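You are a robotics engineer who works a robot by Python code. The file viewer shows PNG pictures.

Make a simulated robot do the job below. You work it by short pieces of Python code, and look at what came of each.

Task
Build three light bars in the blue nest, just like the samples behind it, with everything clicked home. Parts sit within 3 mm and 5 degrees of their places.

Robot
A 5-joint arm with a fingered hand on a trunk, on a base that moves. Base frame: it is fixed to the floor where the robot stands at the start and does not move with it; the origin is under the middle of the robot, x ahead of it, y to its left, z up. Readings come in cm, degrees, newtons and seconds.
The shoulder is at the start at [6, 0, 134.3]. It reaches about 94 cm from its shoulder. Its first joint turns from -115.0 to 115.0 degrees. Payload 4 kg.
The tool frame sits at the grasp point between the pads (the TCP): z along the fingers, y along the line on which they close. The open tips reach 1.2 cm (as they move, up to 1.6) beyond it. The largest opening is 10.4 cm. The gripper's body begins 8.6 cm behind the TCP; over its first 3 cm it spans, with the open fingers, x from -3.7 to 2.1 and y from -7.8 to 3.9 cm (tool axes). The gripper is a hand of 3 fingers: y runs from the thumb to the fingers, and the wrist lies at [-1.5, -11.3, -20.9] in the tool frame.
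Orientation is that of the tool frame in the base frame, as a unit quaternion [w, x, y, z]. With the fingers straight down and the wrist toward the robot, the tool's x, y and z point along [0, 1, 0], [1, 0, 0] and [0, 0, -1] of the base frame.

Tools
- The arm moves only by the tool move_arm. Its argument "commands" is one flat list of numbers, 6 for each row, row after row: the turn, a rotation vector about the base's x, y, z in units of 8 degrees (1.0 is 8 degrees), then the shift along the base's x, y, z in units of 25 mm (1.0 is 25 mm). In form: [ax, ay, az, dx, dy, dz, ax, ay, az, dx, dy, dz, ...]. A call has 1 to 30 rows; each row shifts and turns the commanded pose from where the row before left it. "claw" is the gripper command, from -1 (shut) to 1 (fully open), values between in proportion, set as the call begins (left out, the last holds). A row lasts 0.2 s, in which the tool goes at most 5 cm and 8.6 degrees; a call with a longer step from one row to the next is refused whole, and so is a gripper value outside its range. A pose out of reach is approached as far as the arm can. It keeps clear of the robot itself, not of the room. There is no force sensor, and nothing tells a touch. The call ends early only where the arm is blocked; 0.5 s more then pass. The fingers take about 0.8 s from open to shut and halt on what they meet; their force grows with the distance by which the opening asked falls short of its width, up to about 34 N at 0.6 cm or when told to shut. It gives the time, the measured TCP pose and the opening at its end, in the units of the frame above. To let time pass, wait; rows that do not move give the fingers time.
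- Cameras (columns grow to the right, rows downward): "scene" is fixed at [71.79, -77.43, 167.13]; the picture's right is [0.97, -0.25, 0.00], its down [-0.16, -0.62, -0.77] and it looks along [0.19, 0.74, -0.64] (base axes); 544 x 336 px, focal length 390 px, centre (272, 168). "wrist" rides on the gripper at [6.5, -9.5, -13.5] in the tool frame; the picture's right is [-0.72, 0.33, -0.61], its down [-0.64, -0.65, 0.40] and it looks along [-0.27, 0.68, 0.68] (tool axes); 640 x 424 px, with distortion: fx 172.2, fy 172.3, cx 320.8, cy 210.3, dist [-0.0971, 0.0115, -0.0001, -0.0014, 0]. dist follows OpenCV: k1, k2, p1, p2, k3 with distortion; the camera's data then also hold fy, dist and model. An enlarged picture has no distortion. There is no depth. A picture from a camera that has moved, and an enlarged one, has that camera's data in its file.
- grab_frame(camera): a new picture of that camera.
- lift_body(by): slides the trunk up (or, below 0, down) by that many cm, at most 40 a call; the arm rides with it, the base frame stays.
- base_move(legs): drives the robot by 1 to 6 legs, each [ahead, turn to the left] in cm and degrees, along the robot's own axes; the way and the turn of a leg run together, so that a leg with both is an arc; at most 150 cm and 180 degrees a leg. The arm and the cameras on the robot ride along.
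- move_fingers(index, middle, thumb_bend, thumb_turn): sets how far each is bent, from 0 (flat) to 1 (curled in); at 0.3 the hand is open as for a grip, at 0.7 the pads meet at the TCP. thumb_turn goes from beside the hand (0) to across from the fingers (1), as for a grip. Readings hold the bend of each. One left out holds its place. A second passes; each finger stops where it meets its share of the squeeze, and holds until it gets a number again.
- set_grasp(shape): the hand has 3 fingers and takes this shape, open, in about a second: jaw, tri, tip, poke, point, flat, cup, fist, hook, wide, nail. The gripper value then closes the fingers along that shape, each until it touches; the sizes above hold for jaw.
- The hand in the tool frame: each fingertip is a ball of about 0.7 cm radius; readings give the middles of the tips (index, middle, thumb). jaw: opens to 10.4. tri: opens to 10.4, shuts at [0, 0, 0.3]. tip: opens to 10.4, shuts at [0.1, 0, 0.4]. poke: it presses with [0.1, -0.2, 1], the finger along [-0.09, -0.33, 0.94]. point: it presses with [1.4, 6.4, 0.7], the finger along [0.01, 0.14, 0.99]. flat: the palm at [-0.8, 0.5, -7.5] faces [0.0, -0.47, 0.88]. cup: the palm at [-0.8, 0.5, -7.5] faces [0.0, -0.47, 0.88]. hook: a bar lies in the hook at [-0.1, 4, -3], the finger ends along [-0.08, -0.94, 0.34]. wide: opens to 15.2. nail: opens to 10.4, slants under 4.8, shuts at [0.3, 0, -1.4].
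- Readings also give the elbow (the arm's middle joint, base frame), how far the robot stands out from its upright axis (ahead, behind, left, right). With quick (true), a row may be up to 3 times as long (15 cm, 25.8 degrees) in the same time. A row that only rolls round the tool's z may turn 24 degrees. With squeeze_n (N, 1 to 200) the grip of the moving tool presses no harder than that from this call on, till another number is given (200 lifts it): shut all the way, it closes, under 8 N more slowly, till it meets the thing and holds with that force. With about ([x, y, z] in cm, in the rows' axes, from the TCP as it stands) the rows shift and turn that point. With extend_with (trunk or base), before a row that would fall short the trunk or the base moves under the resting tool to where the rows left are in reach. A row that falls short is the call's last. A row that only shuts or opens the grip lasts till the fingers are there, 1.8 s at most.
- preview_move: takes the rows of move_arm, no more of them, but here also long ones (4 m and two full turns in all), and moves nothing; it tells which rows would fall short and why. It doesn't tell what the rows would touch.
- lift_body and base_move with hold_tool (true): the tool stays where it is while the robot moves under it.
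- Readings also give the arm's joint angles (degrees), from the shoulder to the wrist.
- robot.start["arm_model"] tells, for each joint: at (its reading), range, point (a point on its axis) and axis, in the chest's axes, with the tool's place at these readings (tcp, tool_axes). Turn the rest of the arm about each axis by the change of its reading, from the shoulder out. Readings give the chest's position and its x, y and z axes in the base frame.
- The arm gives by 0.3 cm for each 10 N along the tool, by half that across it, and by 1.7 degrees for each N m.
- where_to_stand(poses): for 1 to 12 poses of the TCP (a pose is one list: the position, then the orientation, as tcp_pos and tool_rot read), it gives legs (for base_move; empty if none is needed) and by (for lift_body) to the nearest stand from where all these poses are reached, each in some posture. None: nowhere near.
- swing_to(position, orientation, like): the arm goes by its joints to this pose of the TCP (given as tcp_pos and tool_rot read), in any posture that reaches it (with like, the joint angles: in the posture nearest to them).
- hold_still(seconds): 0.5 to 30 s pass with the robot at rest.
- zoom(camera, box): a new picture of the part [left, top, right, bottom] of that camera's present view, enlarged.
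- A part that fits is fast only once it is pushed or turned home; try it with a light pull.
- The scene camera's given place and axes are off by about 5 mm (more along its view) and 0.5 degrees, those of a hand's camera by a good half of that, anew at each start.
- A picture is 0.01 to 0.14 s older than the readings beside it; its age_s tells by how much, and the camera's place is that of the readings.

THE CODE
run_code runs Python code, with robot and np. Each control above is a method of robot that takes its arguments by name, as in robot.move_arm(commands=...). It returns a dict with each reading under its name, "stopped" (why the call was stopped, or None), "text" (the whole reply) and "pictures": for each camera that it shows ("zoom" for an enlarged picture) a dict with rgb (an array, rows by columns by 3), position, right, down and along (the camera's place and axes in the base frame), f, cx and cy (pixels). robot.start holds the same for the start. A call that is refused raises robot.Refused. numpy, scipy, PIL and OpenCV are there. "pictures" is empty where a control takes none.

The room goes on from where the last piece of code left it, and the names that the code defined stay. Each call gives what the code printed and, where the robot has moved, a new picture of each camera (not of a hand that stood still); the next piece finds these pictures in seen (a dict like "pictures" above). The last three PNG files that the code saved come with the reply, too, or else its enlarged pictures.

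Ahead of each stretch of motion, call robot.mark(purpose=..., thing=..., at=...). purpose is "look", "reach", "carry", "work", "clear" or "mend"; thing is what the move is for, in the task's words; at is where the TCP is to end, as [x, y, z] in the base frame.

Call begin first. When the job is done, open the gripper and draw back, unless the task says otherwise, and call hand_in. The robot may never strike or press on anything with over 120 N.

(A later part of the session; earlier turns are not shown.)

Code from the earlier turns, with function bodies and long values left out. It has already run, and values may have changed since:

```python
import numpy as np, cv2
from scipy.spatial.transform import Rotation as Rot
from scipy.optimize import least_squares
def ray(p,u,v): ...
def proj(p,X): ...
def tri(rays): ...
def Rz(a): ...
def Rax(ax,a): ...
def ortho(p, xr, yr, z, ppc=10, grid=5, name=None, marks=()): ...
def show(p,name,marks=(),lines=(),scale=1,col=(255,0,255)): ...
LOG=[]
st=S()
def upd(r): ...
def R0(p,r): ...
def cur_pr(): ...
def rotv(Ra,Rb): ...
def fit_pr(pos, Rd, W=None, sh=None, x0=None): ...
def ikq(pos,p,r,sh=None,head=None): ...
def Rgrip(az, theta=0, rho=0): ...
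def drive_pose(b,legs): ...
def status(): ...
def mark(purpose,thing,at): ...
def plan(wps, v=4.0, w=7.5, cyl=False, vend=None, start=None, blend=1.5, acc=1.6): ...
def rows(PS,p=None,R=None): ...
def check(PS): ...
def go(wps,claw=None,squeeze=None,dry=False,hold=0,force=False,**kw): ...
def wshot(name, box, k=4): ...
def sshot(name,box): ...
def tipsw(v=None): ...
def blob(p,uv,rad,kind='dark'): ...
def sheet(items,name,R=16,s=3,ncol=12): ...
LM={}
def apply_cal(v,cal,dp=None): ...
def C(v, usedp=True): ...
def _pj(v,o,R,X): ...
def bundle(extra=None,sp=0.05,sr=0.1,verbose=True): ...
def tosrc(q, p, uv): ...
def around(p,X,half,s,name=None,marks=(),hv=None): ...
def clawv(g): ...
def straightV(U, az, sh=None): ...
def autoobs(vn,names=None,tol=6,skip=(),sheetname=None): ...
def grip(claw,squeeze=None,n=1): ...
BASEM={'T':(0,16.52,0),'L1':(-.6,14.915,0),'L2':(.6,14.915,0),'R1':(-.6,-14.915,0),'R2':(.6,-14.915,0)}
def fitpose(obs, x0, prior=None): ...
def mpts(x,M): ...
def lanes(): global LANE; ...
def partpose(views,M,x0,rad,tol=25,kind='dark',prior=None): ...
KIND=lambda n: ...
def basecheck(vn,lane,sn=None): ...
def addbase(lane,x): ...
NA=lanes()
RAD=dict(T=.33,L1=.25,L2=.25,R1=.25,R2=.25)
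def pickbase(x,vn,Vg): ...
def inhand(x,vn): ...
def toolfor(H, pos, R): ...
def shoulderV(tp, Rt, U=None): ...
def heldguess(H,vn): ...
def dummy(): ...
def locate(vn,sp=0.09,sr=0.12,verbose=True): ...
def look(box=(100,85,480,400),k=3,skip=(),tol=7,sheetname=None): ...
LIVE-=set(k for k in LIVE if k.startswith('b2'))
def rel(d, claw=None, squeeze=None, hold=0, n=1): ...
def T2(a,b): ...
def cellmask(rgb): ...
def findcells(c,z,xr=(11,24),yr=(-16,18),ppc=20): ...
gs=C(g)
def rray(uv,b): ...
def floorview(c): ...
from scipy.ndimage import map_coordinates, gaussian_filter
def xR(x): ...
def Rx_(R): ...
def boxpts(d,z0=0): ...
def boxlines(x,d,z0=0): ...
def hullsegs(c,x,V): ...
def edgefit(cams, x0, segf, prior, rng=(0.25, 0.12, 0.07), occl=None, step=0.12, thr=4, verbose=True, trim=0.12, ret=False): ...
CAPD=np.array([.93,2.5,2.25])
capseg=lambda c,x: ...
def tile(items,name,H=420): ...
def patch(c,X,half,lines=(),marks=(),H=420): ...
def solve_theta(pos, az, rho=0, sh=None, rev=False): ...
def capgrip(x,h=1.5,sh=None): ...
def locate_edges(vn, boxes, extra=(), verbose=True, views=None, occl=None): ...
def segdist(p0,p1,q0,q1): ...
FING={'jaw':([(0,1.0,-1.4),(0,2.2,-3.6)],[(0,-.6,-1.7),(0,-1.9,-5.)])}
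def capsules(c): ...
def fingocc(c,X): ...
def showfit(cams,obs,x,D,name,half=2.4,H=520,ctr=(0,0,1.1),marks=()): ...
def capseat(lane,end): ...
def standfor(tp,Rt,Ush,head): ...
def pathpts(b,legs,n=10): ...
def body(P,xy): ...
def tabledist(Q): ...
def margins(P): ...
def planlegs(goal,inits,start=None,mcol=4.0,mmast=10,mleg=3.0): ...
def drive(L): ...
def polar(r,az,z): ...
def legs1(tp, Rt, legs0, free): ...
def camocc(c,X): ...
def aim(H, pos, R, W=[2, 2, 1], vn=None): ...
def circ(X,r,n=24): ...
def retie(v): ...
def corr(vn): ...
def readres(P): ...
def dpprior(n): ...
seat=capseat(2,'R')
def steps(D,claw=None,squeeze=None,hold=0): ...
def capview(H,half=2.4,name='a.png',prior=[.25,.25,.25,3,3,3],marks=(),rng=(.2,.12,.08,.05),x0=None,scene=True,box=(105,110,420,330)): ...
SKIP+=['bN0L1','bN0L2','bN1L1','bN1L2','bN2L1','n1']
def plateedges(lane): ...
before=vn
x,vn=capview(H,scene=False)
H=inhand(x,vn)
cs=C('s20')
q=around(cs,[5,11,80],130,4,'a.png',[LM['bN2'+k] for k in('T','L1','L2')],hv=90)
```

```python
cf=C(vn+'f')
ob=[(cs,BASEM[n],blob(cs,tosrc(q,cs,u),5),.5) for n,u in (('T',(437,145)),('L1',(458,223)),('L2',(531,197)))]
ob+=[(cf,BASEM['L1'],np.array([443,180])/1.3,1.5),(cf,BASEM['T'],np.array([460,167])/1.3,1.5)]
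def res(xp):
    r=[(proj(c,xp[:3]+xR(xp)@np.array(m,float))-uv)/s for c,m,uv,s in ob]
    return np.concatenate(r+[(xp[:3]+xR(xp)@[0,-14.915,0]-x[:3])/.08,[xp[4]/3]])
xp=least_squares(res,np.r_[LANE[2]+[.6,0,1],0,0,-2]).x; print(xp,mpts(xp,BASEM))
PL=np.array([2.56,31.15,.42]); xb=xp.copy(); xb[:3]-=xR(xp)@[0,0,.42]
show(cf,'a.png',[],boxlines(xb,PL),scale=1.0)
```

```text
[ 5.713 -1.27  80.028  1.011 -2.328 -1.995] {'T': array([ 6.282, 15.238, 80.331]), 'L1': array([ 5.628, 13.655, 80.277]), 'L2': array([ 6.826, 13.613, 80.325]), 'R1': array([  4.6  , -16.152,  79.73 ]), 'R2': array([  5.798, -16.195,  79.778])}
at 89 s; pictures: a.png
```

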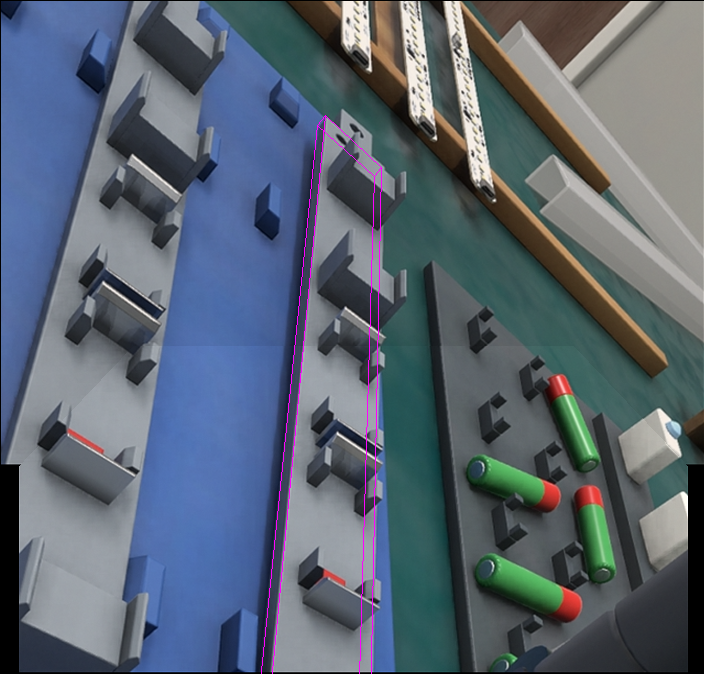

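```python
xe=xp.copy(); xe[:3]=x[:3]; Hp=inhand(xe,vn)
t,pr2=aim(Hp,seat+[0,0,.2],Rz(NA+.1)@Rax([1,0,0],.7),W=[2,.3,3],vn=vn); print(st.p,cur_pr())
mark('mend','light bar base',t)
p0=np.array(cur_pr())
go([(t,*pr2)],v=.35,w=.7,acc=.1,vend=.3,hold=1)
sshot('s21',[300,150,400,230]); cs=C('s21'); q=around(cs,[5,11,80],130,4,'a.png',[LM['bN2'+k] for k in('T','L1','L2')],hv=90)
```

```text
aim [  5.523 -16.503  81.72 ] [43.66  -9.576] turn left [-0.06  -4.613 -0.05 ]
[  5.564 -16.597  81.69 ] (np.float64(44.30000000000001), np.float64(-6.6))
go 5 rows: tcp [  5.609 -16.627  81.67 ] err [ 0.03  -0.035 -0.004] [ 0.46  -0.046 -0.086] gap 0.26 stop None
["joints allow a turn about the tool's z of: [0.0, 0.0]"]
at 90 s; pictures: scene, wrist, a.png
```

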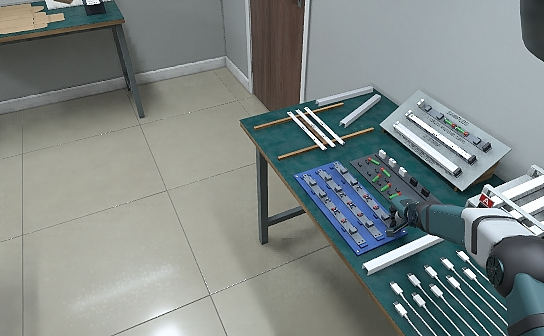

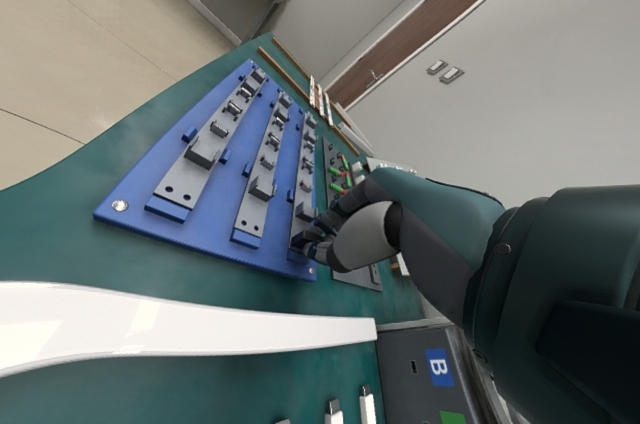

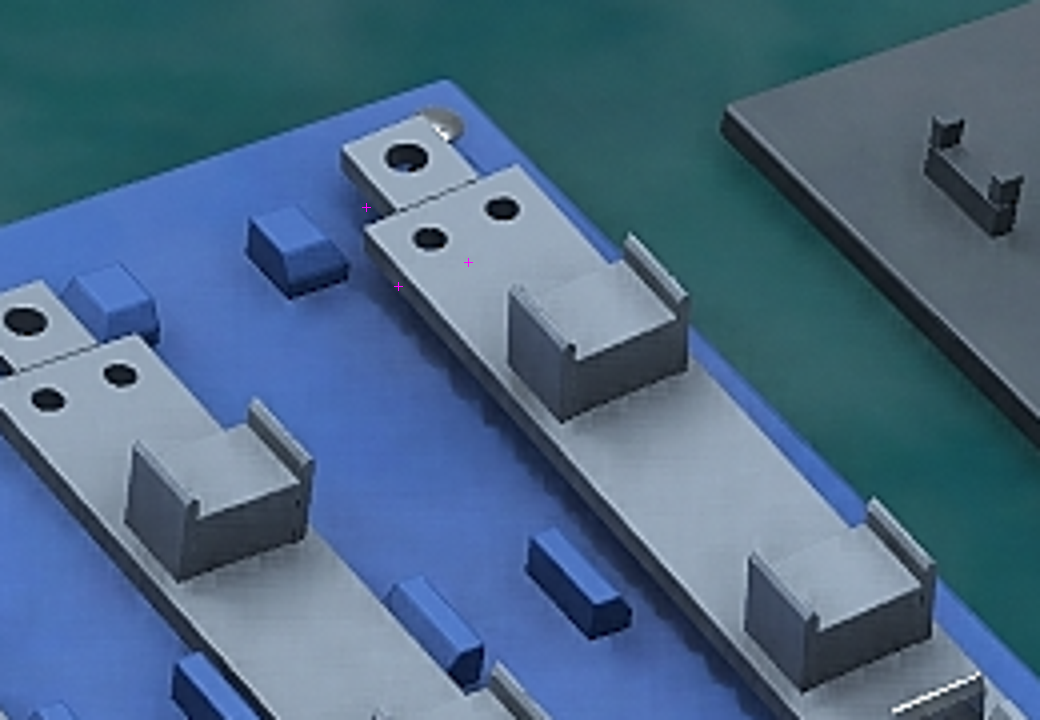

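```python
def turnabout(P,dR,d=(0,0,0),W=[2,.3,3]):
    # turn the tool by dR about the point P (read coordinates), as well as the arm allows
    Hh=(st.R.T@(P-st.p),st.R.T); return aim(Hh,P+np.array(d,float),dR,W=W)
t,pr2=turnabout(st.p+st.R@Hp[0],Rz(2.2)@Rax([1,0,0],-.3),d=(0,0,-.05))
go([(t,*pr2)],v=.35,w=.7,acc=.1,vend=.3,hold=1)
sshot('s21',[300,150,400,230]); cs=C('s21'); q=around(cs,[5,11,80],130,4,'a.png',[LM['bN2'+k] for k in('T','L1','L2')],hv=90)
```

```text
aim [  5.542 -16.606  81.632] [ 42.458 -12.407] turn left [-0.029 -2.349 -0.027]
go 5 rows: tcp [  5.601 -16.615  81.64 ] err [ 0.059 -0.009  0.008] [-0.163  0.174 -0.04 ] gap 0.18 stop None
["joints allow a turn about the tool's z of: [0.0, 0.0]"]
at 91 s; pictures: scene, wrist, a.png
```

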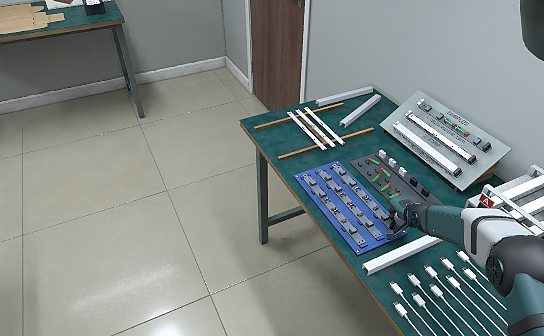

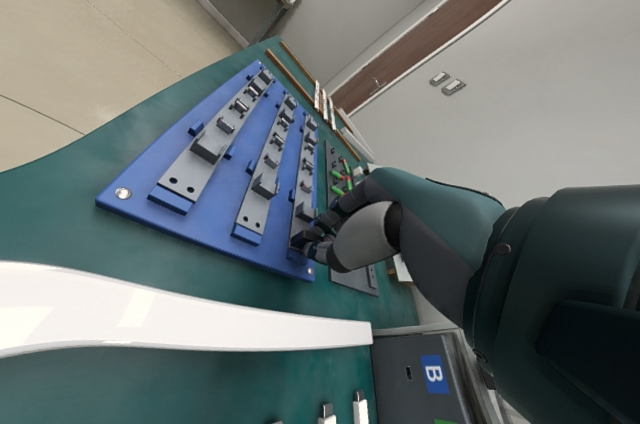

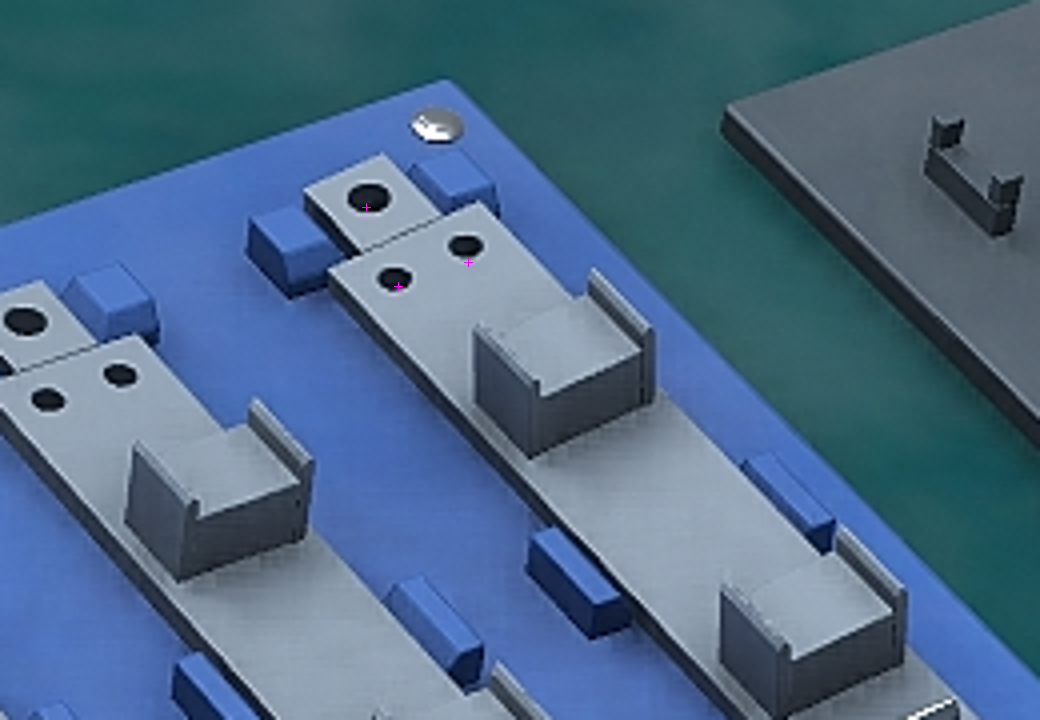

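```python
mark('clear','black end cap',st.p+[0,0,5])
steps([(0,0,-.12)],claw=clawv(2.3),squeeze=20,hold=2)
go([(st.p+[0,0,3],44,-11),(st.p+[1.5,1,6],48,0)],v=2.2,blend=1)
vn=look((105,110,420,330),k=4,skip=SKIP,tol=10); wshot(vn+'h',[235,205,341,295],6)['pose']=vn
sshot('s22',[290,150,420,260]); cams=[C(vn+'h'),C('s22')]; cams[1].update(tp=cams[0]['tp'],tR=cams[0]['tR'])
x,ob=edgefit(cams,np.r_[seat,0,0,91],capseg,[.2,.2,.2,3,3,4],occl=camocc,thr=1.5,step=.08,ret=True,rng=(.15,.1,.06,.05))
showfit(cams,ob,x,CAPD,'a.png',ctr=(0,0,.6)); print(x[:3]-seat,Rot.from_matrix(xR(x)).as_euler('ZYX',degrees=True))
q=around(cams[1],[5,11,80],130,3,'b.png',[LM['bN2'+k] for k in('T','L1','L2')],hv=90)
```

```text
steps: tcp [  5.632 -16.662  81.47 ] moved [ 0.031 -0.047 -0.17 ] asked [ 0.    0.   -0.12] gap 2.46 None t 92.3
go 4 rows: tcp [  7.159 -15.498  87.55 ] err [0.027 0.164 0.08 ] [-0.239  0.047  0.13 ] gap 2.47 stop None
["joints allow a turn about the tool's z of: [0.0, 0.0]"]
locate w38 7 pts dp [ 0.051  0.013  0.034 -0.02  -0.014  0.029] sd [0.012 0.012 0.022] rms 0.19
fit [  5.198 -16.201  79.703  -0.185   1.376  92.272] d [-0.074 -0.105  0.179 -0.994  0.746  1.275] n [138, 138] inl 1.00
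[-0.074 -0.105  0.179] [92.282  0.973  0.774]
at 94 s; pictures: scene, wrist, a.png, b.png
```

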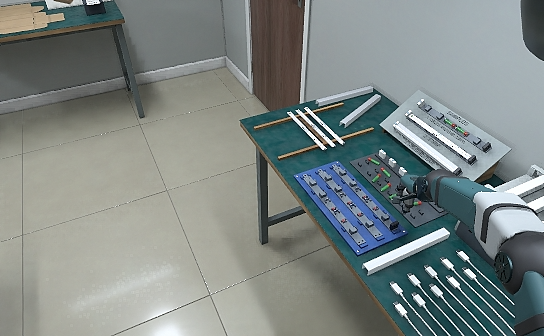

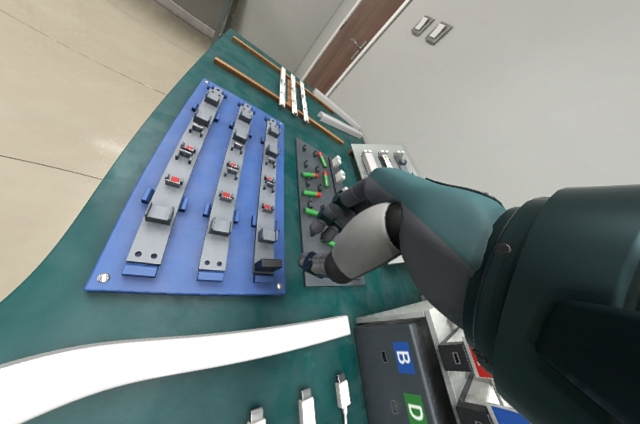

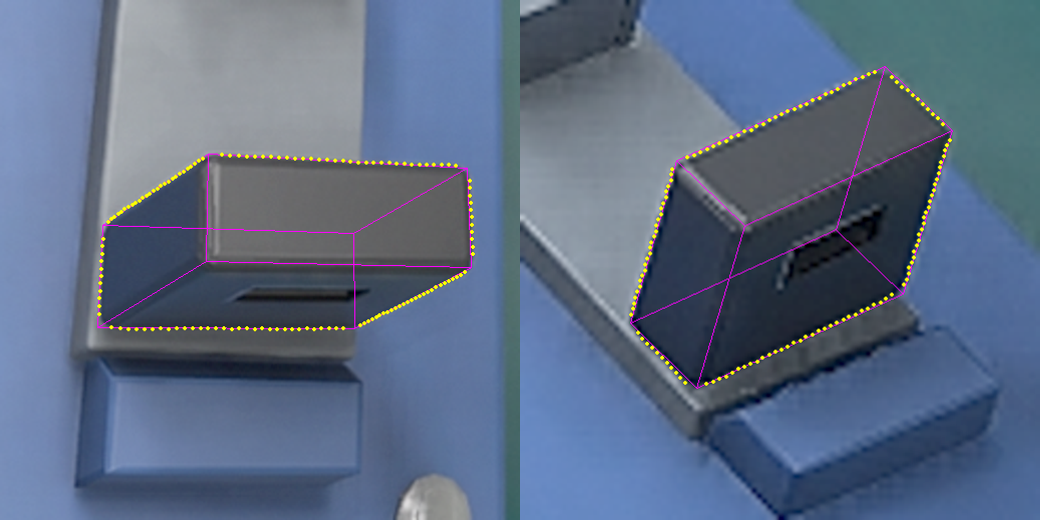

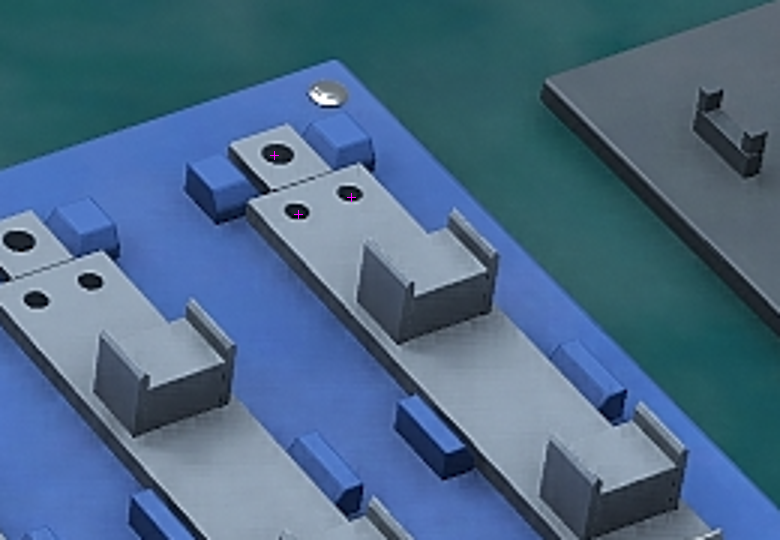

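```python
LIVE-={'bN2R1','bN2R2'}
cs=C('s22'); 
x2,ob=partpose(['s22'],{k:BASEM[k] for k in('T','L1','L2')},np.r_[LANE[2]+[0,0,.5],0,0,NA],RAD,tol=5,prior=[.1,.3,.01,.02,.05,.2])
CELLS=findcells(C('s0'),79.27); print(*CELLS,sep='\n')
c6=CELLS[5][0]
mark('reach','cell',c6)
upd(robot.set_grasp(shape='nail')); print(st.tips,st.gap,st.r['bend'])
go([(np.array([c6[0]-18.4,c6[1]-3.6,85.5]),51,-7)],claw=clawv(2.2),v=3,hold=1); print(st.tips,st.gap,st.r['bend'])
drive([[18.7,0]]); status()
vn=look((105,110,420,330),k=4,skip=SKIP,tol=10); wshot(vn+'h',[255,195,361,285],6)['pose']=vn
sshot('s23',[375,165,465,221]); c=C(vn+'h'); cs=C('s23')
tile([patch(c,st.p,4.5,(),tipsw(c),H=600),patch(cs,st.p,6,(),tipsw(c),H=600)],'a.png',600)
```

```text
3 obs
pose [ 5.336 -1.227 79.5    0.    -0.     0.184] sd [0.051 0.029 0.01  0.02  0.05  0.176] rms 0.18
(array([19.305, 11.62 , 79.27 ]), np.float64(109.98310852050783), 4.656249237060547, 1.4780387878417969)
(array([19.304,  5.052, 79.27 ]), np.float64(88.33971762657166), 4.876937484741211, 1.336395263671875)
(array([14.59 ,  3.934, 79.27 ]), np.float64(23.070411682128913), 5.066947174072266, 1.1082881927490233)
(array([14.553, -1.064, 79.27 ]), np.float64(14.250030517578127), 5.096153640747071, 1.142307662963867)
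(array([14.71, -5.45, 79.27]), np.float64(3.508354649267438e-15), 4.999999237060547, 1.1999998092651367)
(array([ 17.818, -10.899,  79.27 ]), np.float64(-16.699243545532227), 4.856179428100586, 1.3218003273010255)
[[ 0.03  5.81  0.26]
 [-0.9  -0.29 -4.52]
 [-0.04 -5.75  0.19]] 9.95 [0.3, 0.92, 0.33, 0.98]
go 4 rows: tcp [ -0.533 -14.75   85.39 ] err [ 0.049 -0.251 -0.11 ] [ 0.332  0.046 -0.156] gap 2.86 stop None
["joints allow a turn about the tool's z of: [0.0, 0.0]"]
[[ 0.29  1.8  -1.58]
 [-0.96 -0.4  -4.71]
 [ 0.22 -2.27 -1.62]] 2.86 [0.72, 0.94, 0.5, 1.0]
drive: base [-17.042 -82.296  10.63 ] err [ 0.178  0.04  -0.3  ] sh [-11.289 -81.103 112.214] t 97.8 None []
tcp [ 17.431 -11.182  85.51 ] pr [50.6 -6.8] q [-56.   65.1  59.8  15.7  -6.8] gap 2.21 base [-17.042 -82.296  10.63 ] sh [-11.289 -81.103 112.214] t 97.8 stopped None
locate w39 4 pts dp [ 0.02  -0.012 -0.013  0.022  0.003 -0.014] sd [0.014 0.014 0.027] rms 0.72
at 98 s; pictures: scene, wrist, a.png
```

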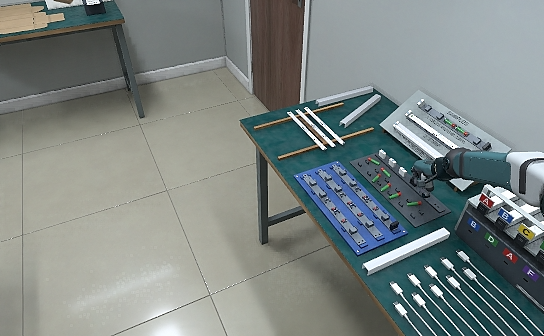

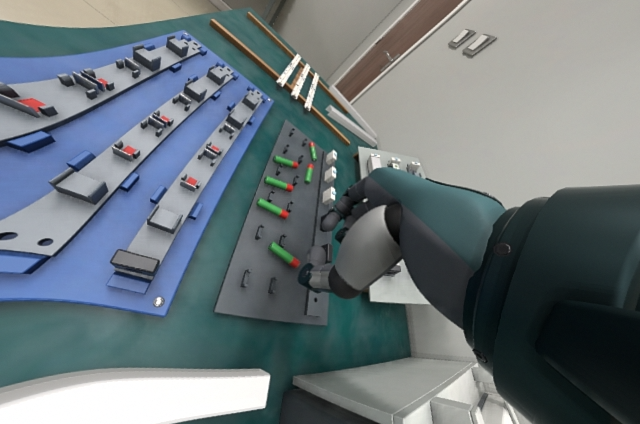

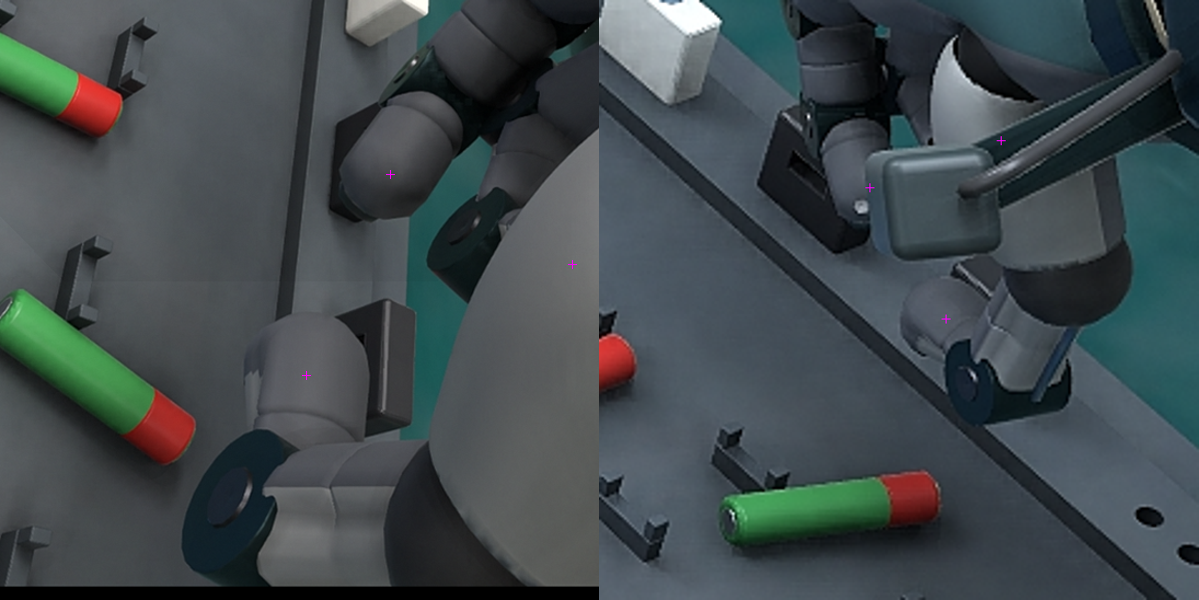

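```python
def pcam(c,X,half,H):
    pp=c['f']/((np.array(X)-c['position'])@c['along']); h=half*pp; return around(c,X,h,H/2/h)
print(st.tips,st.gap)
q1=pcam(c,st.p,4.5,600); q2=pcam(cs,st.p,6,600); tl=lambda X:c['tR'].T@(X-c['tp'])
for n,a,b in (('thumbIP',(230,497),(368,381)),('indexDIP',(408,72),(212,125))):
    X,e=tri([ray(q1,*a),ray(q2,*b)]); print(n,tl(X),e)
    o,d=ray(q1,*a); o=tl(o); d=c['tR'].T@d
    for xx in (.9,1.1,1.3): print('   at x',xx,o+d*(xx-o[0])/d[0])
wshot(vn+'t',[205,105,345,320],6)['pose']=vn; ct=C(vn+'t')
ortho(ct,[11,25],[-19,10],79.75,ppc=40,grid=1,name='a.png')
tile([patch(c,tipsw(c)[2],2.2,(),tipsw(c),H=500),patch(c,tipsw(c)[0],2.2,(),tipsw(c),H=500),patch(cs,tipsw(c)[2],3,(),tipsw(c),H=500)],'b.png',500)
```

```text
[[ 0.17  1.78 -1.44]
 [-0.9  -0.43 -4.7 ]
 [ 0.19 -1.9  -1.44]] 2.21
thumbIP [ 0.93  -4.221 -2.264] [0.004, 0.004]
   at x 0.9 [ 0.9   -4.198 -2.215]
   at x 1.1 [ 1.1   -4.385 -2.616]
   at x 1.3 [ 1.3   -4.572 -3.018]
indexDIP [ 0.72   3.458 -1.711] [0.011, 0.011]
   at x 0.9 [ 0.9    3.037 -2.099]
   at x 1.1 [ 1.1    2.585 -2.505]
   at x 1.3 [ 1.3    2.133 -2.911]
at 98 s; pictures: a.png, b.png
```

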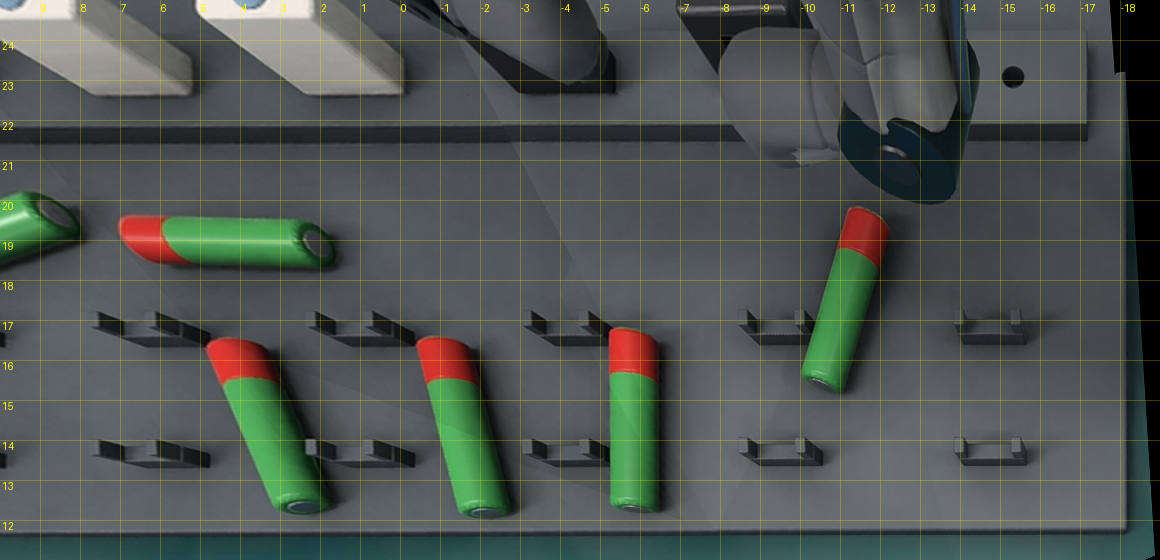

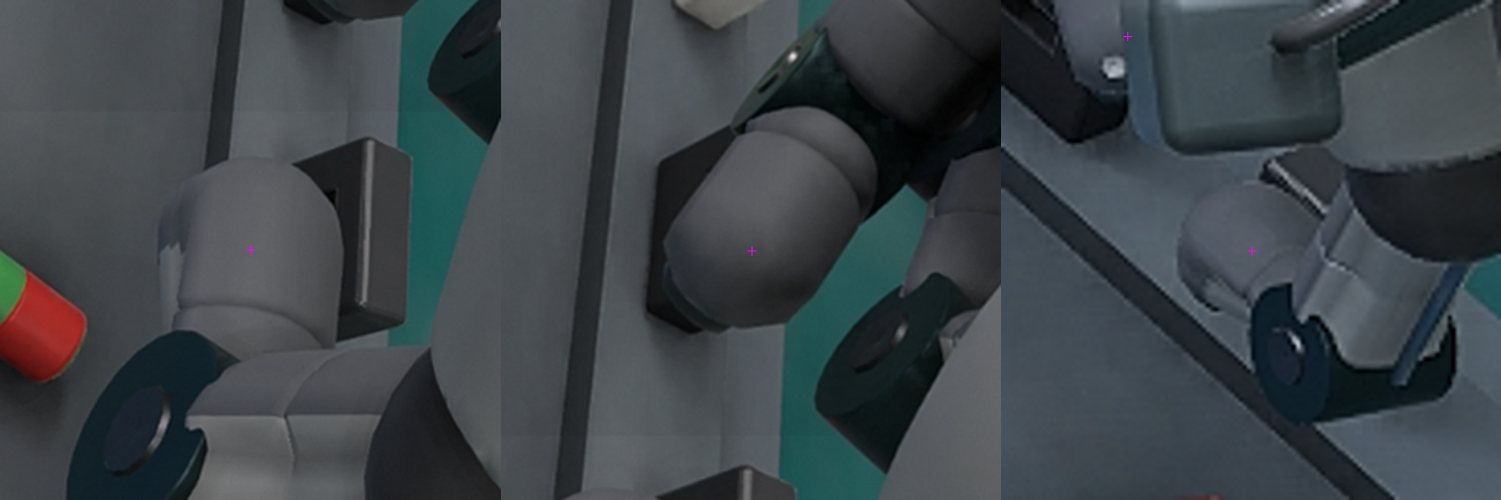

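```python
lib17=r'''
CELL=[.525,4.4]
def cellV():
    r,L=CELL; t=np.linspace(0,2*np.pi,16,endpoint=False); k=1/np.cos(np.pi/32)
    return np.vstack([np.c_[0*t+s*l,rr*k*np.cos(t),rr*k*np.sin(t)] for s in(-1,1) for l,rr in((L/2-.1,r),(L/2,r-.1))])
cellseg=lambda c,x: hullsegs(c,x,cellV())
def celllines(c,x): return [[x[:3]+xR(x)@a,x[:3]+xR(x)@b] for a,b in cellseg(c,x)]
def cellaz(x): d=xR(x)[:,0]; return np.degrees(np.arctan2(d[1],d[0])),np.degrees(np.arcsin(d[2]))
def colcam(c):
    # picture in which only the cell's green and red stand out
    q=dict(c); a=c['rgb'].astype(np.float32); g=np.maximum(a[...,1]-np.maximum(a[...,0],a[...,2]),a[...,0]-np.maximum(a[...,1],a[...,2])-8)
    g=np.clip(g/(a.max(2)+25)*400,0,110); q['_g']=gaussian_filter(np.dstack([g,g,g]),(1,1,0)); return q
def fitcell(cams,x0,prior=(.3,.3,.3,3,3,3),occl=None,rng=(.25,.12,.07),**kw):
    return edgefit([colcam(c) for c in cams],x0,cellseg,prior,trim=.02,step=.1,thr=8,occl=occl,rng=rng,**kw)
FING['nail']=([(0,1.3,-.65),(0,2.3,-2.6)],[(0,-2.4,-.9),(0,-2.6,-4.2)])
'''
open('lib17.py','w').write(lib17); exec(lib17)
cs0=C('s0')
for dims in ((.525,4.4),(.525,4.3),(.55,4.4),(.5,4.4)):
    CELL[:]=dims; e=[]
    for i in (3,4,5):
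        x,ob=fitcell([cs0,ct],np.r_[CELLS[i][0],0,0,CELLS[i][1]],prior=(.3,.3,.3,.1,.1,3),ret=True,verbose=False)
        e.append(np.mean(np.concatenate([np.minimum(np.abs(((proj(c_,x[:3]+M@xR(x).T)-Q)*N).sum(1)),2) for c_,M,N,Q,s in ob])))
    print(dims,np.round(e,2),x)
CELL[:]=(.525,4.4)
CX=[fitcell([cs0,ct] if i>1 else [cs0,C('w24b')],np.r_[CELLS[i][0],0,0,CELLS[i][1]],prior=(.3,.3,.3,.1,.1,3)) for i in range(6)]
tile([patch(c_,CX[5][:3],3,celllines(c_,CX[5])) for c_ in(ct,cs0)],'a.png')
```

```text
(0.525, 4.4) [0.32 0.39 0.35] [ 17.697 -10.952  79.315   0.     -0.01  -16.428]
(0.525, 4.3) [0.3  0.46 0.4 ] [ 17.773 -10.962  79.296   0.002   0.    -16.419]
(0.55, 4.4) [0.7  0.6  0.67] [ 17.732 -10.919  79.253  -0.005   0.    -16.554]
(0.5, 4.4) [0.76 0.72 0.85] [ 17.643 -11.     79.399   0.002  -0.011 -16.68 ]
fit [ 19.28   11.488  79.248   0.009  -0.009 108.885] d [-0.025 -0.132 -0.022  0.011  0.002 -1.098] n [84, 108] inl 0.95
fit [19.291  4.94  79.224  0.004 -0.001 88.4  ] d [-0.013 -0.112 -0.046  0.003  0.002  0.06 ] n [84, 112] inl 0.95
fit [14.563  3.924 79.22   0.002 -0.01  23.272] d [-0.027 -0.011 -0.05   0.004 -0.009  0.202] n [84, 118] inl 0.93
fit [14.528 -1.047 79.17   0.002 -0.015 14.276] d [-0.025  0.018 -0.1    0.004 -0.015  0.026] n [84, 120] inl 0.96
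fit [14.57  -5.605 79.417  0.    -0.002  0.329] d [-0.139 -0.155  0.147  0.    -0.002  0.329] n [84, 114] inl 0.98
fit [ 17.697 -10.952  79.315   0.     -0.01  -16.428] d [-0.12  -0.053  0.045 -0.001 -0.01   0.271] n [84, 120] inl 1.00
at 98 s; pictures: a.png
```

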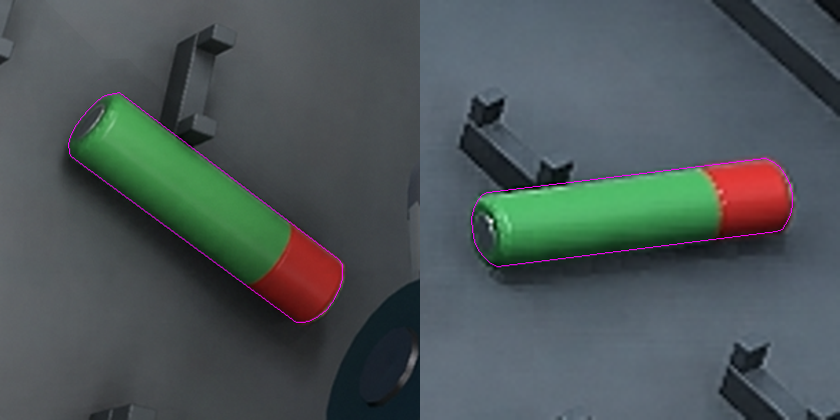

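```python
CX=[fitcell([cs0],np.r_[CX[i][:2],79.23,CX[i][3:]],prior=(.3,.3,.005,.1,.1,3),verbose=False) for i in range(6)]; print(np.array(CX))
ZT=78.70; NM=np.array([.19,-.06,-1.44])
def cellgrip(x,az,s=0,h=.87,rho=0,sh=None):
    P=x[:3]+xR(x)[:,0]*s; P[2]=ZT+h; th,R,pr,e=solve_theta(P,az,rho,sh=sh); tp=P-R@NM; th,R,pr,e=solve_theta(tp,az,rho,sh=sh); tp=P-R@NM
    print('cellgrip',tp,'theta %.1f'%th,pr,e,ikq(tp,*pr,sh=sh)); return tp,R,pr
tp,R,pr=cellgrip(CX[5],83,.55,rho=2)
go([(tp+[0,0,2.4],*pr),(tp+[0,0,.9],*pr)],v=2.0,claw=clawv(1.85),blend=.7)
def cellview(x0,name='a.png',half=3.2,fit=True,prior=(.3,.3,.3,3,3,5),scene=True,box=(105,110,420,330),rng=(.25,.12,.07)):
    vn=look(box,k=4,skip=SKIP,tol=10); wshot(vn+'h',[255,185,361,295],6)['pose']=vn; c=C(vn+'h'); cams=[c]
    if callable(x0): x0=x0(vn)
    if scene:
        u,v=proj(gs,st.p); sn='s'+vn; sshot(sn,[int(u)-44,int(v)-22,int(u)+44,int(v)+32]); cs=C(sn); cs['tp']=c['tp']; cs['tR']=c['tR']; cams=[c,cs]
    x=fitcell(cams,x0,prior,occl=camocc,rng=rng) if fit else x0
    tile([patch(c_,x[:3]+[0,0,.4],half,celllines(c_,x),tipsw(c)[[0,2]],H=520) for c_ in cams],name,520)
    m=tipsw(c)[[0,2]]; print('cell',x[:3],cellaz(x),'tips',m.tolist(),'mid-cell (cell axes)',(m.mean(0)-x[:3])@Rz(cellaz(x)[0]),'gap',st.gap); return x,vn
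x,vn=cellview(CX[5],prior=(.3,.3,.01,.1,.1,3)); print(C(vn)['tp']-tp)
```

```text
[[ 19.309  11.497  79.23    0.01   -0.009 108.883]
 [ 19.293   4.94   79.23    0.004  -0.001  88.58 ]
 [ 14.565   3.92   79.23    0.002  -0.01   23.259]
 [ 14.535  -1.074  79.23    0.003  -0.015  14.224]
 [ 14.57   -5.461  79.23   -0.002  -0.002   0.248]
 [ 17.716 -10.885  79.23    0.     -0.009 -16.474]]
cellgrip [ 18.73  -11.088  78.201] theta 12.2 [ 53.247 -20.613] [0.003 0.006 0.004] (array([-56.03 ,  76.599,  48.085,  18.563, -20.613]), np.float64(66.42579963468422))
go 4 rows: tcp [ 18.945 -11.107  79.07 ] err [ 0.215 -0.018 -0.031] [-0.308 -0.02  -0.016] gap 1.79 stop None
["joints allow a turn about the tool's z of: [0.0, 0.0]"]
locate w40 3 pts dp [ 0.037 -0.026  0.088 -0.047  0.036  0.007] sd [0.008 0.008 0.029] rms 0.26
fit [ 17.698 -10.946  79.23    0.001  -0.01  -16.687] d [-0.017 -0.061 -0.     0.    -0.    -0.214] n [80, 20] inl 1.00
cell [ 17.698 -10.946  79.23 ] (np.float64(-16.687476081976452), np.float64(0.00935175216483653)) tips [[18.549984414617022, -9.29674998892659, 80.0871228616115], [18.053111405013016, -12.566680947971427, 80.50421845665797]] mid-cell (cell axes) [0.574 0.187 1.066] gap 1.79
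[0.131 0.006 0.799]
at 99 s; pictures: scene, wrist, a.png
```

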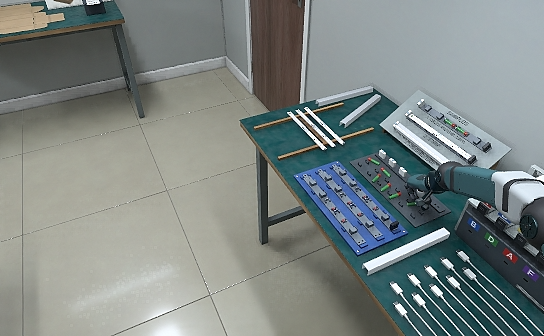

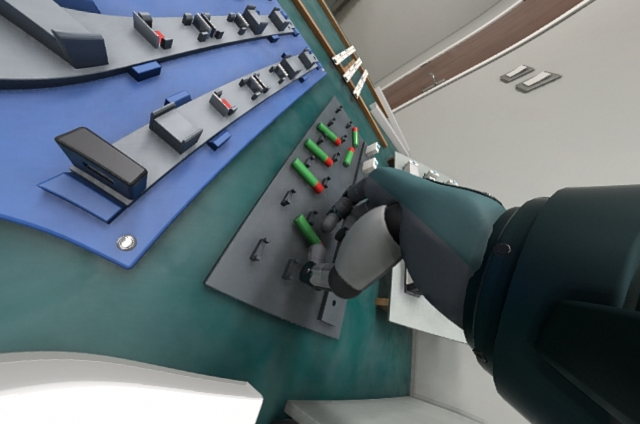

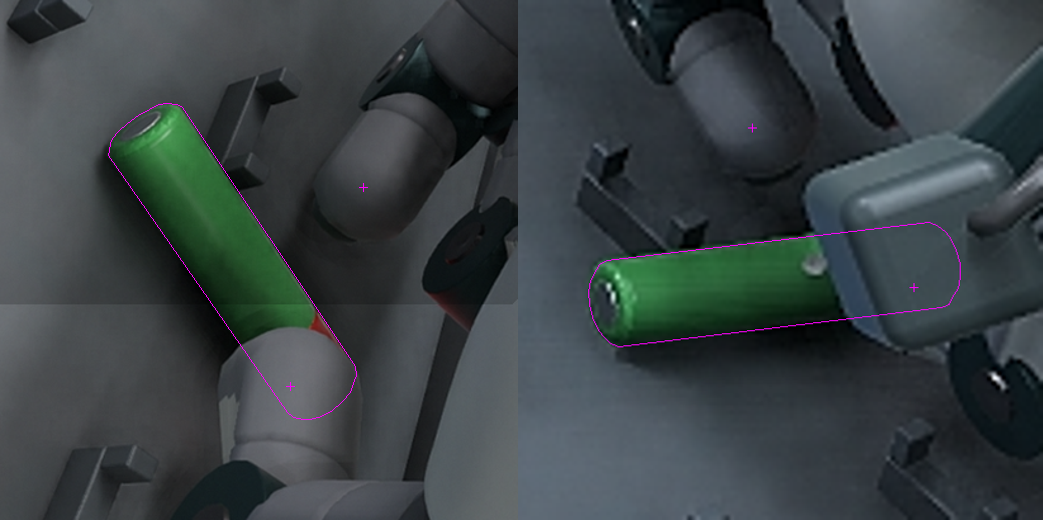

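```python
print(st.tips, [l['fingertips'] for l in LOG[-4:]])
c=C(vn); mid=tipsw(c)[[0,2]].mean(0); P=x[:3]+xR(x)[:,0]*.55; P[2]=ZT+.8
th,R,pr,e=solve_theta(tp,83,-1.5); m=st.tips[[0,2]].mean(0); t=P-R@m-corr(vn); print(t-st.p)
go([(t+[0,0,.45],*pr),(t,*pr)],v=.5,blend=.25)
x,vn=cellview(x,prior=(.3,.3,.01,.1,.1,3)); print(st.tips)
```

```text
[[ 0.27  1.69 -1.24]
 [-0.9  -0.43 -4.7 ]
 [ 0.3  -1.63 -1.54]] [[[0.03, 5.81, 0.26], [-0.9, -0.29, -4.52], [-0.04, -5.75, 0.19]], [[0.29, 1.8, -1.58], [-0.96, -0.4, -4.71], [0.22, -2.27, -1.62]], [[0.17, 1.78, -1.44], [-0.9, -0.43, -4.7], [0.19, -1.9, -1.44]], [[0.27, 1.69, -1.24], [-0.9, -0.43, -4.7], [0.3, -1.63, -1.54]]]
[-0.045 -0.09  -0.789]
go 2 rows: tcp [ 18.87  -11.122  78.43 ] err [-0.029  0.074  0.149] [ 0.071 -0.113  0.094] gap 1.79 stop None
["joints allow a turn about the tool's z of: [0.0, 0.0]"]
locate w41 2 pts dp [ 0.17  -0.019  0.102  0.067 -0.049 -0.009] sd [0.041 0.055 0.032] rms 0.34
fit [ 17.706 -10.981  79.227  -0.001  -0.013 -17.095] d [ 0.008 -0.036 -0.003 -0.002 -0.003 -0.407] n [80, 23] inl 0.97
cell [ 17.706 -10.981  79.227] (np.float64(-17.094607673312996), np.float64(0.012900250611431564)) tips [[18.47741571055339, -9.445535346027267, 79.57400719553466], [17.98638277190889, -12.807624654233491, 79.78243496914351]] mid-cell (cell axes) [0.546 0.016 0.451] gap 1.79
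[[ 0.27  1.69 -1.24]
 [-0.9  -0.43 -4.7 ]
 [ 0.27 -1.7  -1.55]]
at 100 s; pictures: scene, wrist, a.png
```

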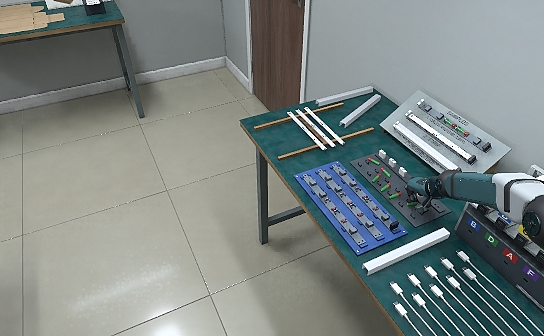

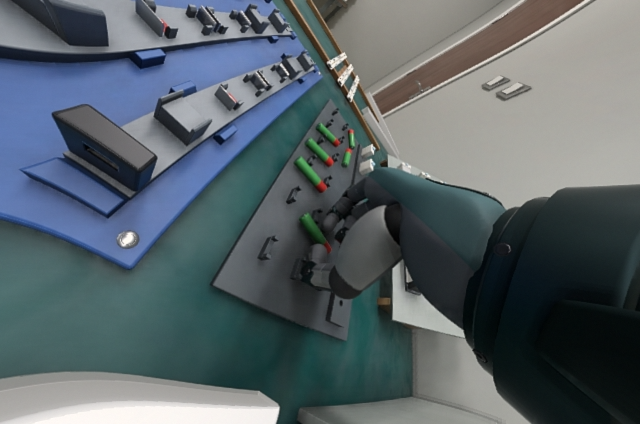

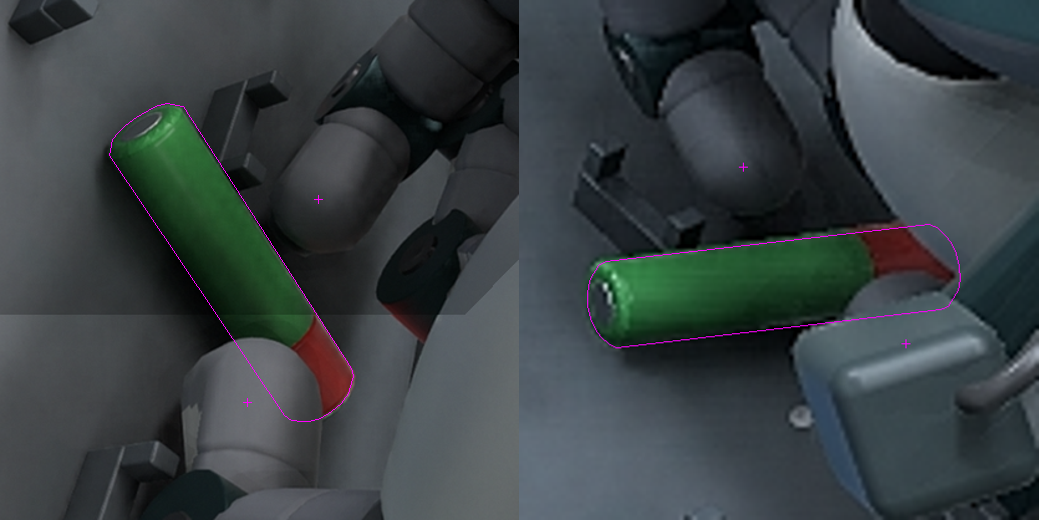

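```python
grip(-1,5)
mark('carry','cell',[5.3,-5.7,79])
steps([(0,0,.8),(0,0,.8),(0,0,.8)])
def cellguess(s,dz=.4):
    def f(vn):
        c=C(vn); m=tipsw(c)[[0,2]].mean(0); R=c['tR']@np.array([[-1,0,0],[0,1,0],[0,0,-1.]]); return np.r_[m-R[:,0]*s-R[:,2]*dz,Rx_(R)]
    return f
x,vn=cellview(cellguess(.55),prior=(.4,.4,.4,3,12,12),rng=(.5,.3,.15,.07)); Hc=inhand(x,vn); print(Hc[0],Hc[1][:,0],st.tips)
```

```text
grip: tcp [ 18.684 -11.085  78.25 ] gap 0.59 tips [[0.39, 0.81, -1.35], [-0.89, -0.4, -5.05], [0.21, -1.32, -1.57]] None t 101.1
steps: tcp [ 18.8   -11.067  80.63 ] moved [0.116 0.018 2.38 ] asked [0.  0.  2.4] gap 0.58 None t 102.2
locate w42 2 pts dp [ 0.193  0.007  0.016  0.026  0.063 -0.022] sd [0.042 0.054 0.035] rms 0.29
fit [ 17.757 -11.26   81.622  -0.366 -14.126 -17.462] d [  0.079  -0.035   0.076  -0.044  -0.75  -10.228] n [65, 13] inl 0.99
cell [ 17.757 -11.26   81.622] (np.float64(-17.77396432285622), np.float64(13.95963195323799)) tips [[18.171840316220365, -10.265437558316625, 81.96498554691217], [18.06219085432862, -12.324107080557603, 82.1559221691274]] mid-cell (cell axes) [0.353 0.077 0.439] gap 0.58
[ 0.742 -0.238 -1.111] [-0.985 -0.172 -0.022] [[ 0.39  0.81 -1.35]
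 [-0.9  -0.43 -5.31]
 [ 0.19 -1.24 -1.56]]
at 102 s; pictures: scene, wrist, a.png
```

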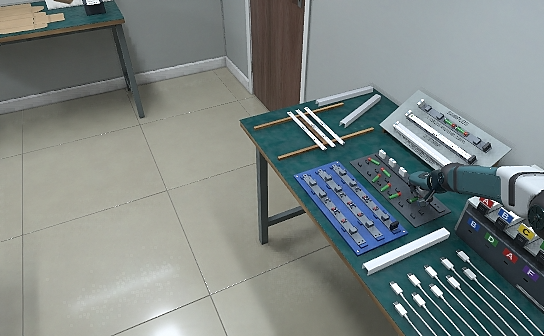

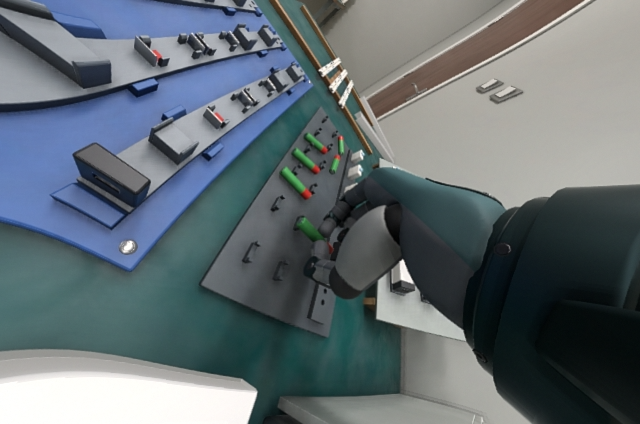

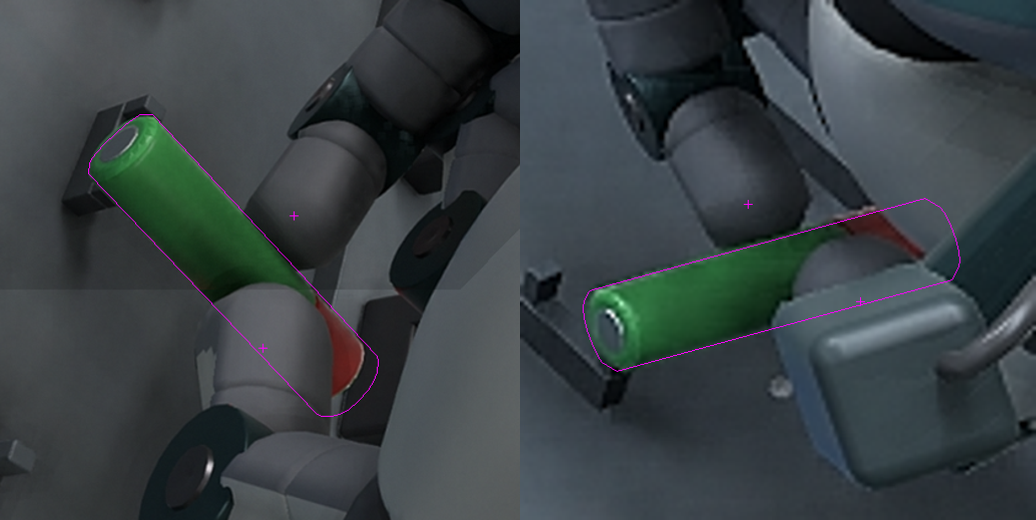

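```python
def capsules(c):
    sh=c.get('shape','jaw'); f,t=FING.get(sh,FING['jaw']); out=[]; T=lambda p:c['tp']+c['tR']@np.array(p)
    for k in ((0,1) if sh=='jaw' else (0,)):
        p=c['tips'][k]; out+=[(T(p),T(p+f[0]),.75),(T(p+f[0]),T(p+f[1]),.95)]
    p=c['tips'][2]
    if sh=='nail': out+=[(T(p),T(p+t[0]),.85),(T(p+t[0]),T(p+t[1]),1.05),(T(p+t[1]),T([0,-5,-10]),1.5)]
    else: out+=[(T(p+[0,0,.15]),T(p+t[0]),.95),(T(p+t[0]),T(p+t[1]),1.25),(T(p+t[1]),T([0,-5,-10]),2.0)]
    return out
def refit(vn,x0,prior=(.4,.4,.4,3,12,12),rng=(.3,.15,.1,.07),scene=True):
    c=C(vn+'h'); cams=[c]
    if scene: cs=C('s'+vn); cs['tp']=c['tp']; cs['tR']=c['tR']; cams=[c,cs]
    x=fitcell(cams,x0,prior,occl=camocc,rng=rng); tile([patch(c_,x[:3]+[0,0,.4],3.2,celllines(c_,x),tipsw(c)[[0,2]],H=520) for c_ in cams],'a.png',520)
    m=tipsw(c)[[0,2]]; print('cell',x[:3],cellaz(x),'mid-cell (cell axes)',(m.mean(0)-x[:3])@Rz(cellaz(x)[0])); return x
x=refit(vn,np.r_[17.65,-11.25,81.6,Rx_(Rz(-17)@Rax([0,1,0],-8))]); Hc=inhand(x,vn); print(Hc[0],Hc[1][:,0])
```

```text
fit [ 17.764 -11.267  81.612  -0.337 -13.121 -17.283] d [ 0.114 -0.017  0.012  0.092 -5.233 -0.244] n [75, 13] inl 0.95
cell [ 17.764 -11.267  81.612] (np.float64(-17.548289774221317), np.float64(12.970283551734338)) mid-cell (cell axes) [0.345 0.08  0.449]
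[ 0.737 -0.244 -1.1  ] [-0.985 -0.17  -0.004]
at 102 s; pictures: a.png
```

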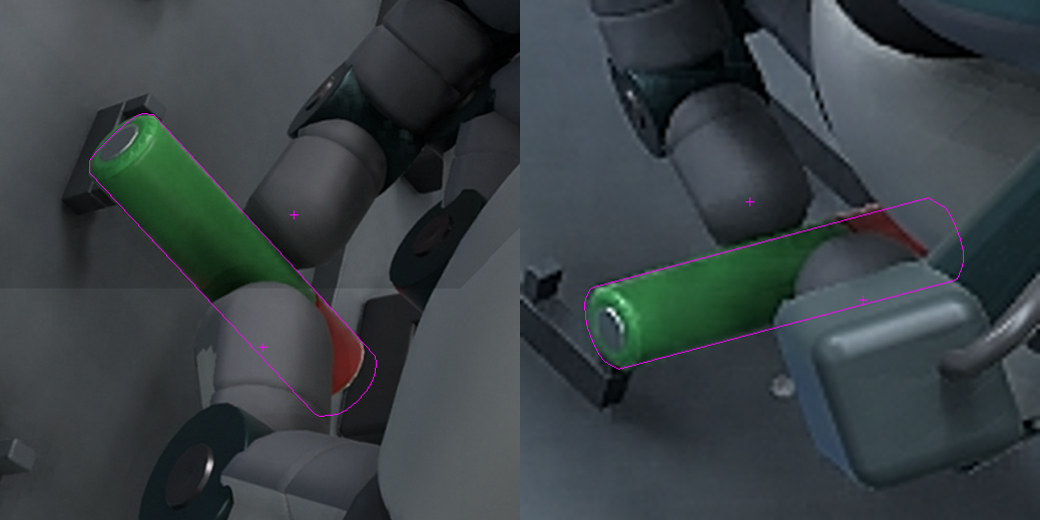

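```python
def multifit(vn,starts,scene=True,prior=(.5,.5,.5,3,15,15)):
    c=C(vn+'h'); cams=[c]
    if scene: cs=C('s'+vn); cs['tp']=c['tp']; cs['tR']=c['tR']; cams=[c,cs]
    cc=[colcam(k) for k in cams]; best=None
    for x0 in starts:
        x,ob=edgefit(cc,x0,cellseg,prior,trim=.02,step=.1,thr=8,occl=camocc,rng=(.35,.2,.1,.07),ret=True,verbose=False)
        e=np.concatenate([np.abs(((proj(c_,x[:3]+M@xR(x).T)-Q)*N).sum(1))/s for c_,M,N,Q,s in ob]); sc=np.sum(np.exp(-e**2/1.0))
        print(x[:3],np.round(cellaz(x),1),len(e),round(sc,1))
        if best is None or sc>best[0]: best=(sc,x)
    x=best[1]; tile([patch(c_,x[:3]+[0,0,.4],3.2,celllines(c_,x),tipsw(c)[[0,2]],H=520) for c_ in cams],'a.png',520)
    m=tipsw(c)[[0,2]]; print('cell',x[:3],cellaz(x),'mid-cell (cell axes)',(m.mean(0)-x[:3])@Rz(cellaz(x)[0])); return x
x=multifit(vn,[np.r_[17.65,-11.25,z,Rx_(Rz(a)@Rax([0,1,0],-p))] for z in (81.6,81.8) for a,p in((-5,0),(-9,4),(-13,8))]); Hc=inhand(x,vn); print(Hc[0],Hc[1][:,0])
```

```text
[ 17.762 -11.269  81.615] [-17.4  12.8] 88 60.5
[ 17.765 -11.266  81.61 ] [-17.3  12.8] 88 60.5
[ 17.766 -11.264  81.608] [-17.5  12.9] 88 60.7
[ 17.756 -11.278  81.624] [-17.4  12.8] 88 60.8
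[ 17.757 -11.276  81.622] [-17.4  12.8] 88 60.7
[ 17.759 -11.273  81.619] [-17.6  13. ] 88 60.9
cell [ 17.759 -11.273  81.619] (np.float64(-17.577685690084323), np.float64(12.990485891655453)) mid-cell (cell axes) [0.348 0.088 0.442]
[ 0.739 -0.251 -1.108] [-0.985 -0.17  -0.004]
at 102 s; pictures: a.png
```

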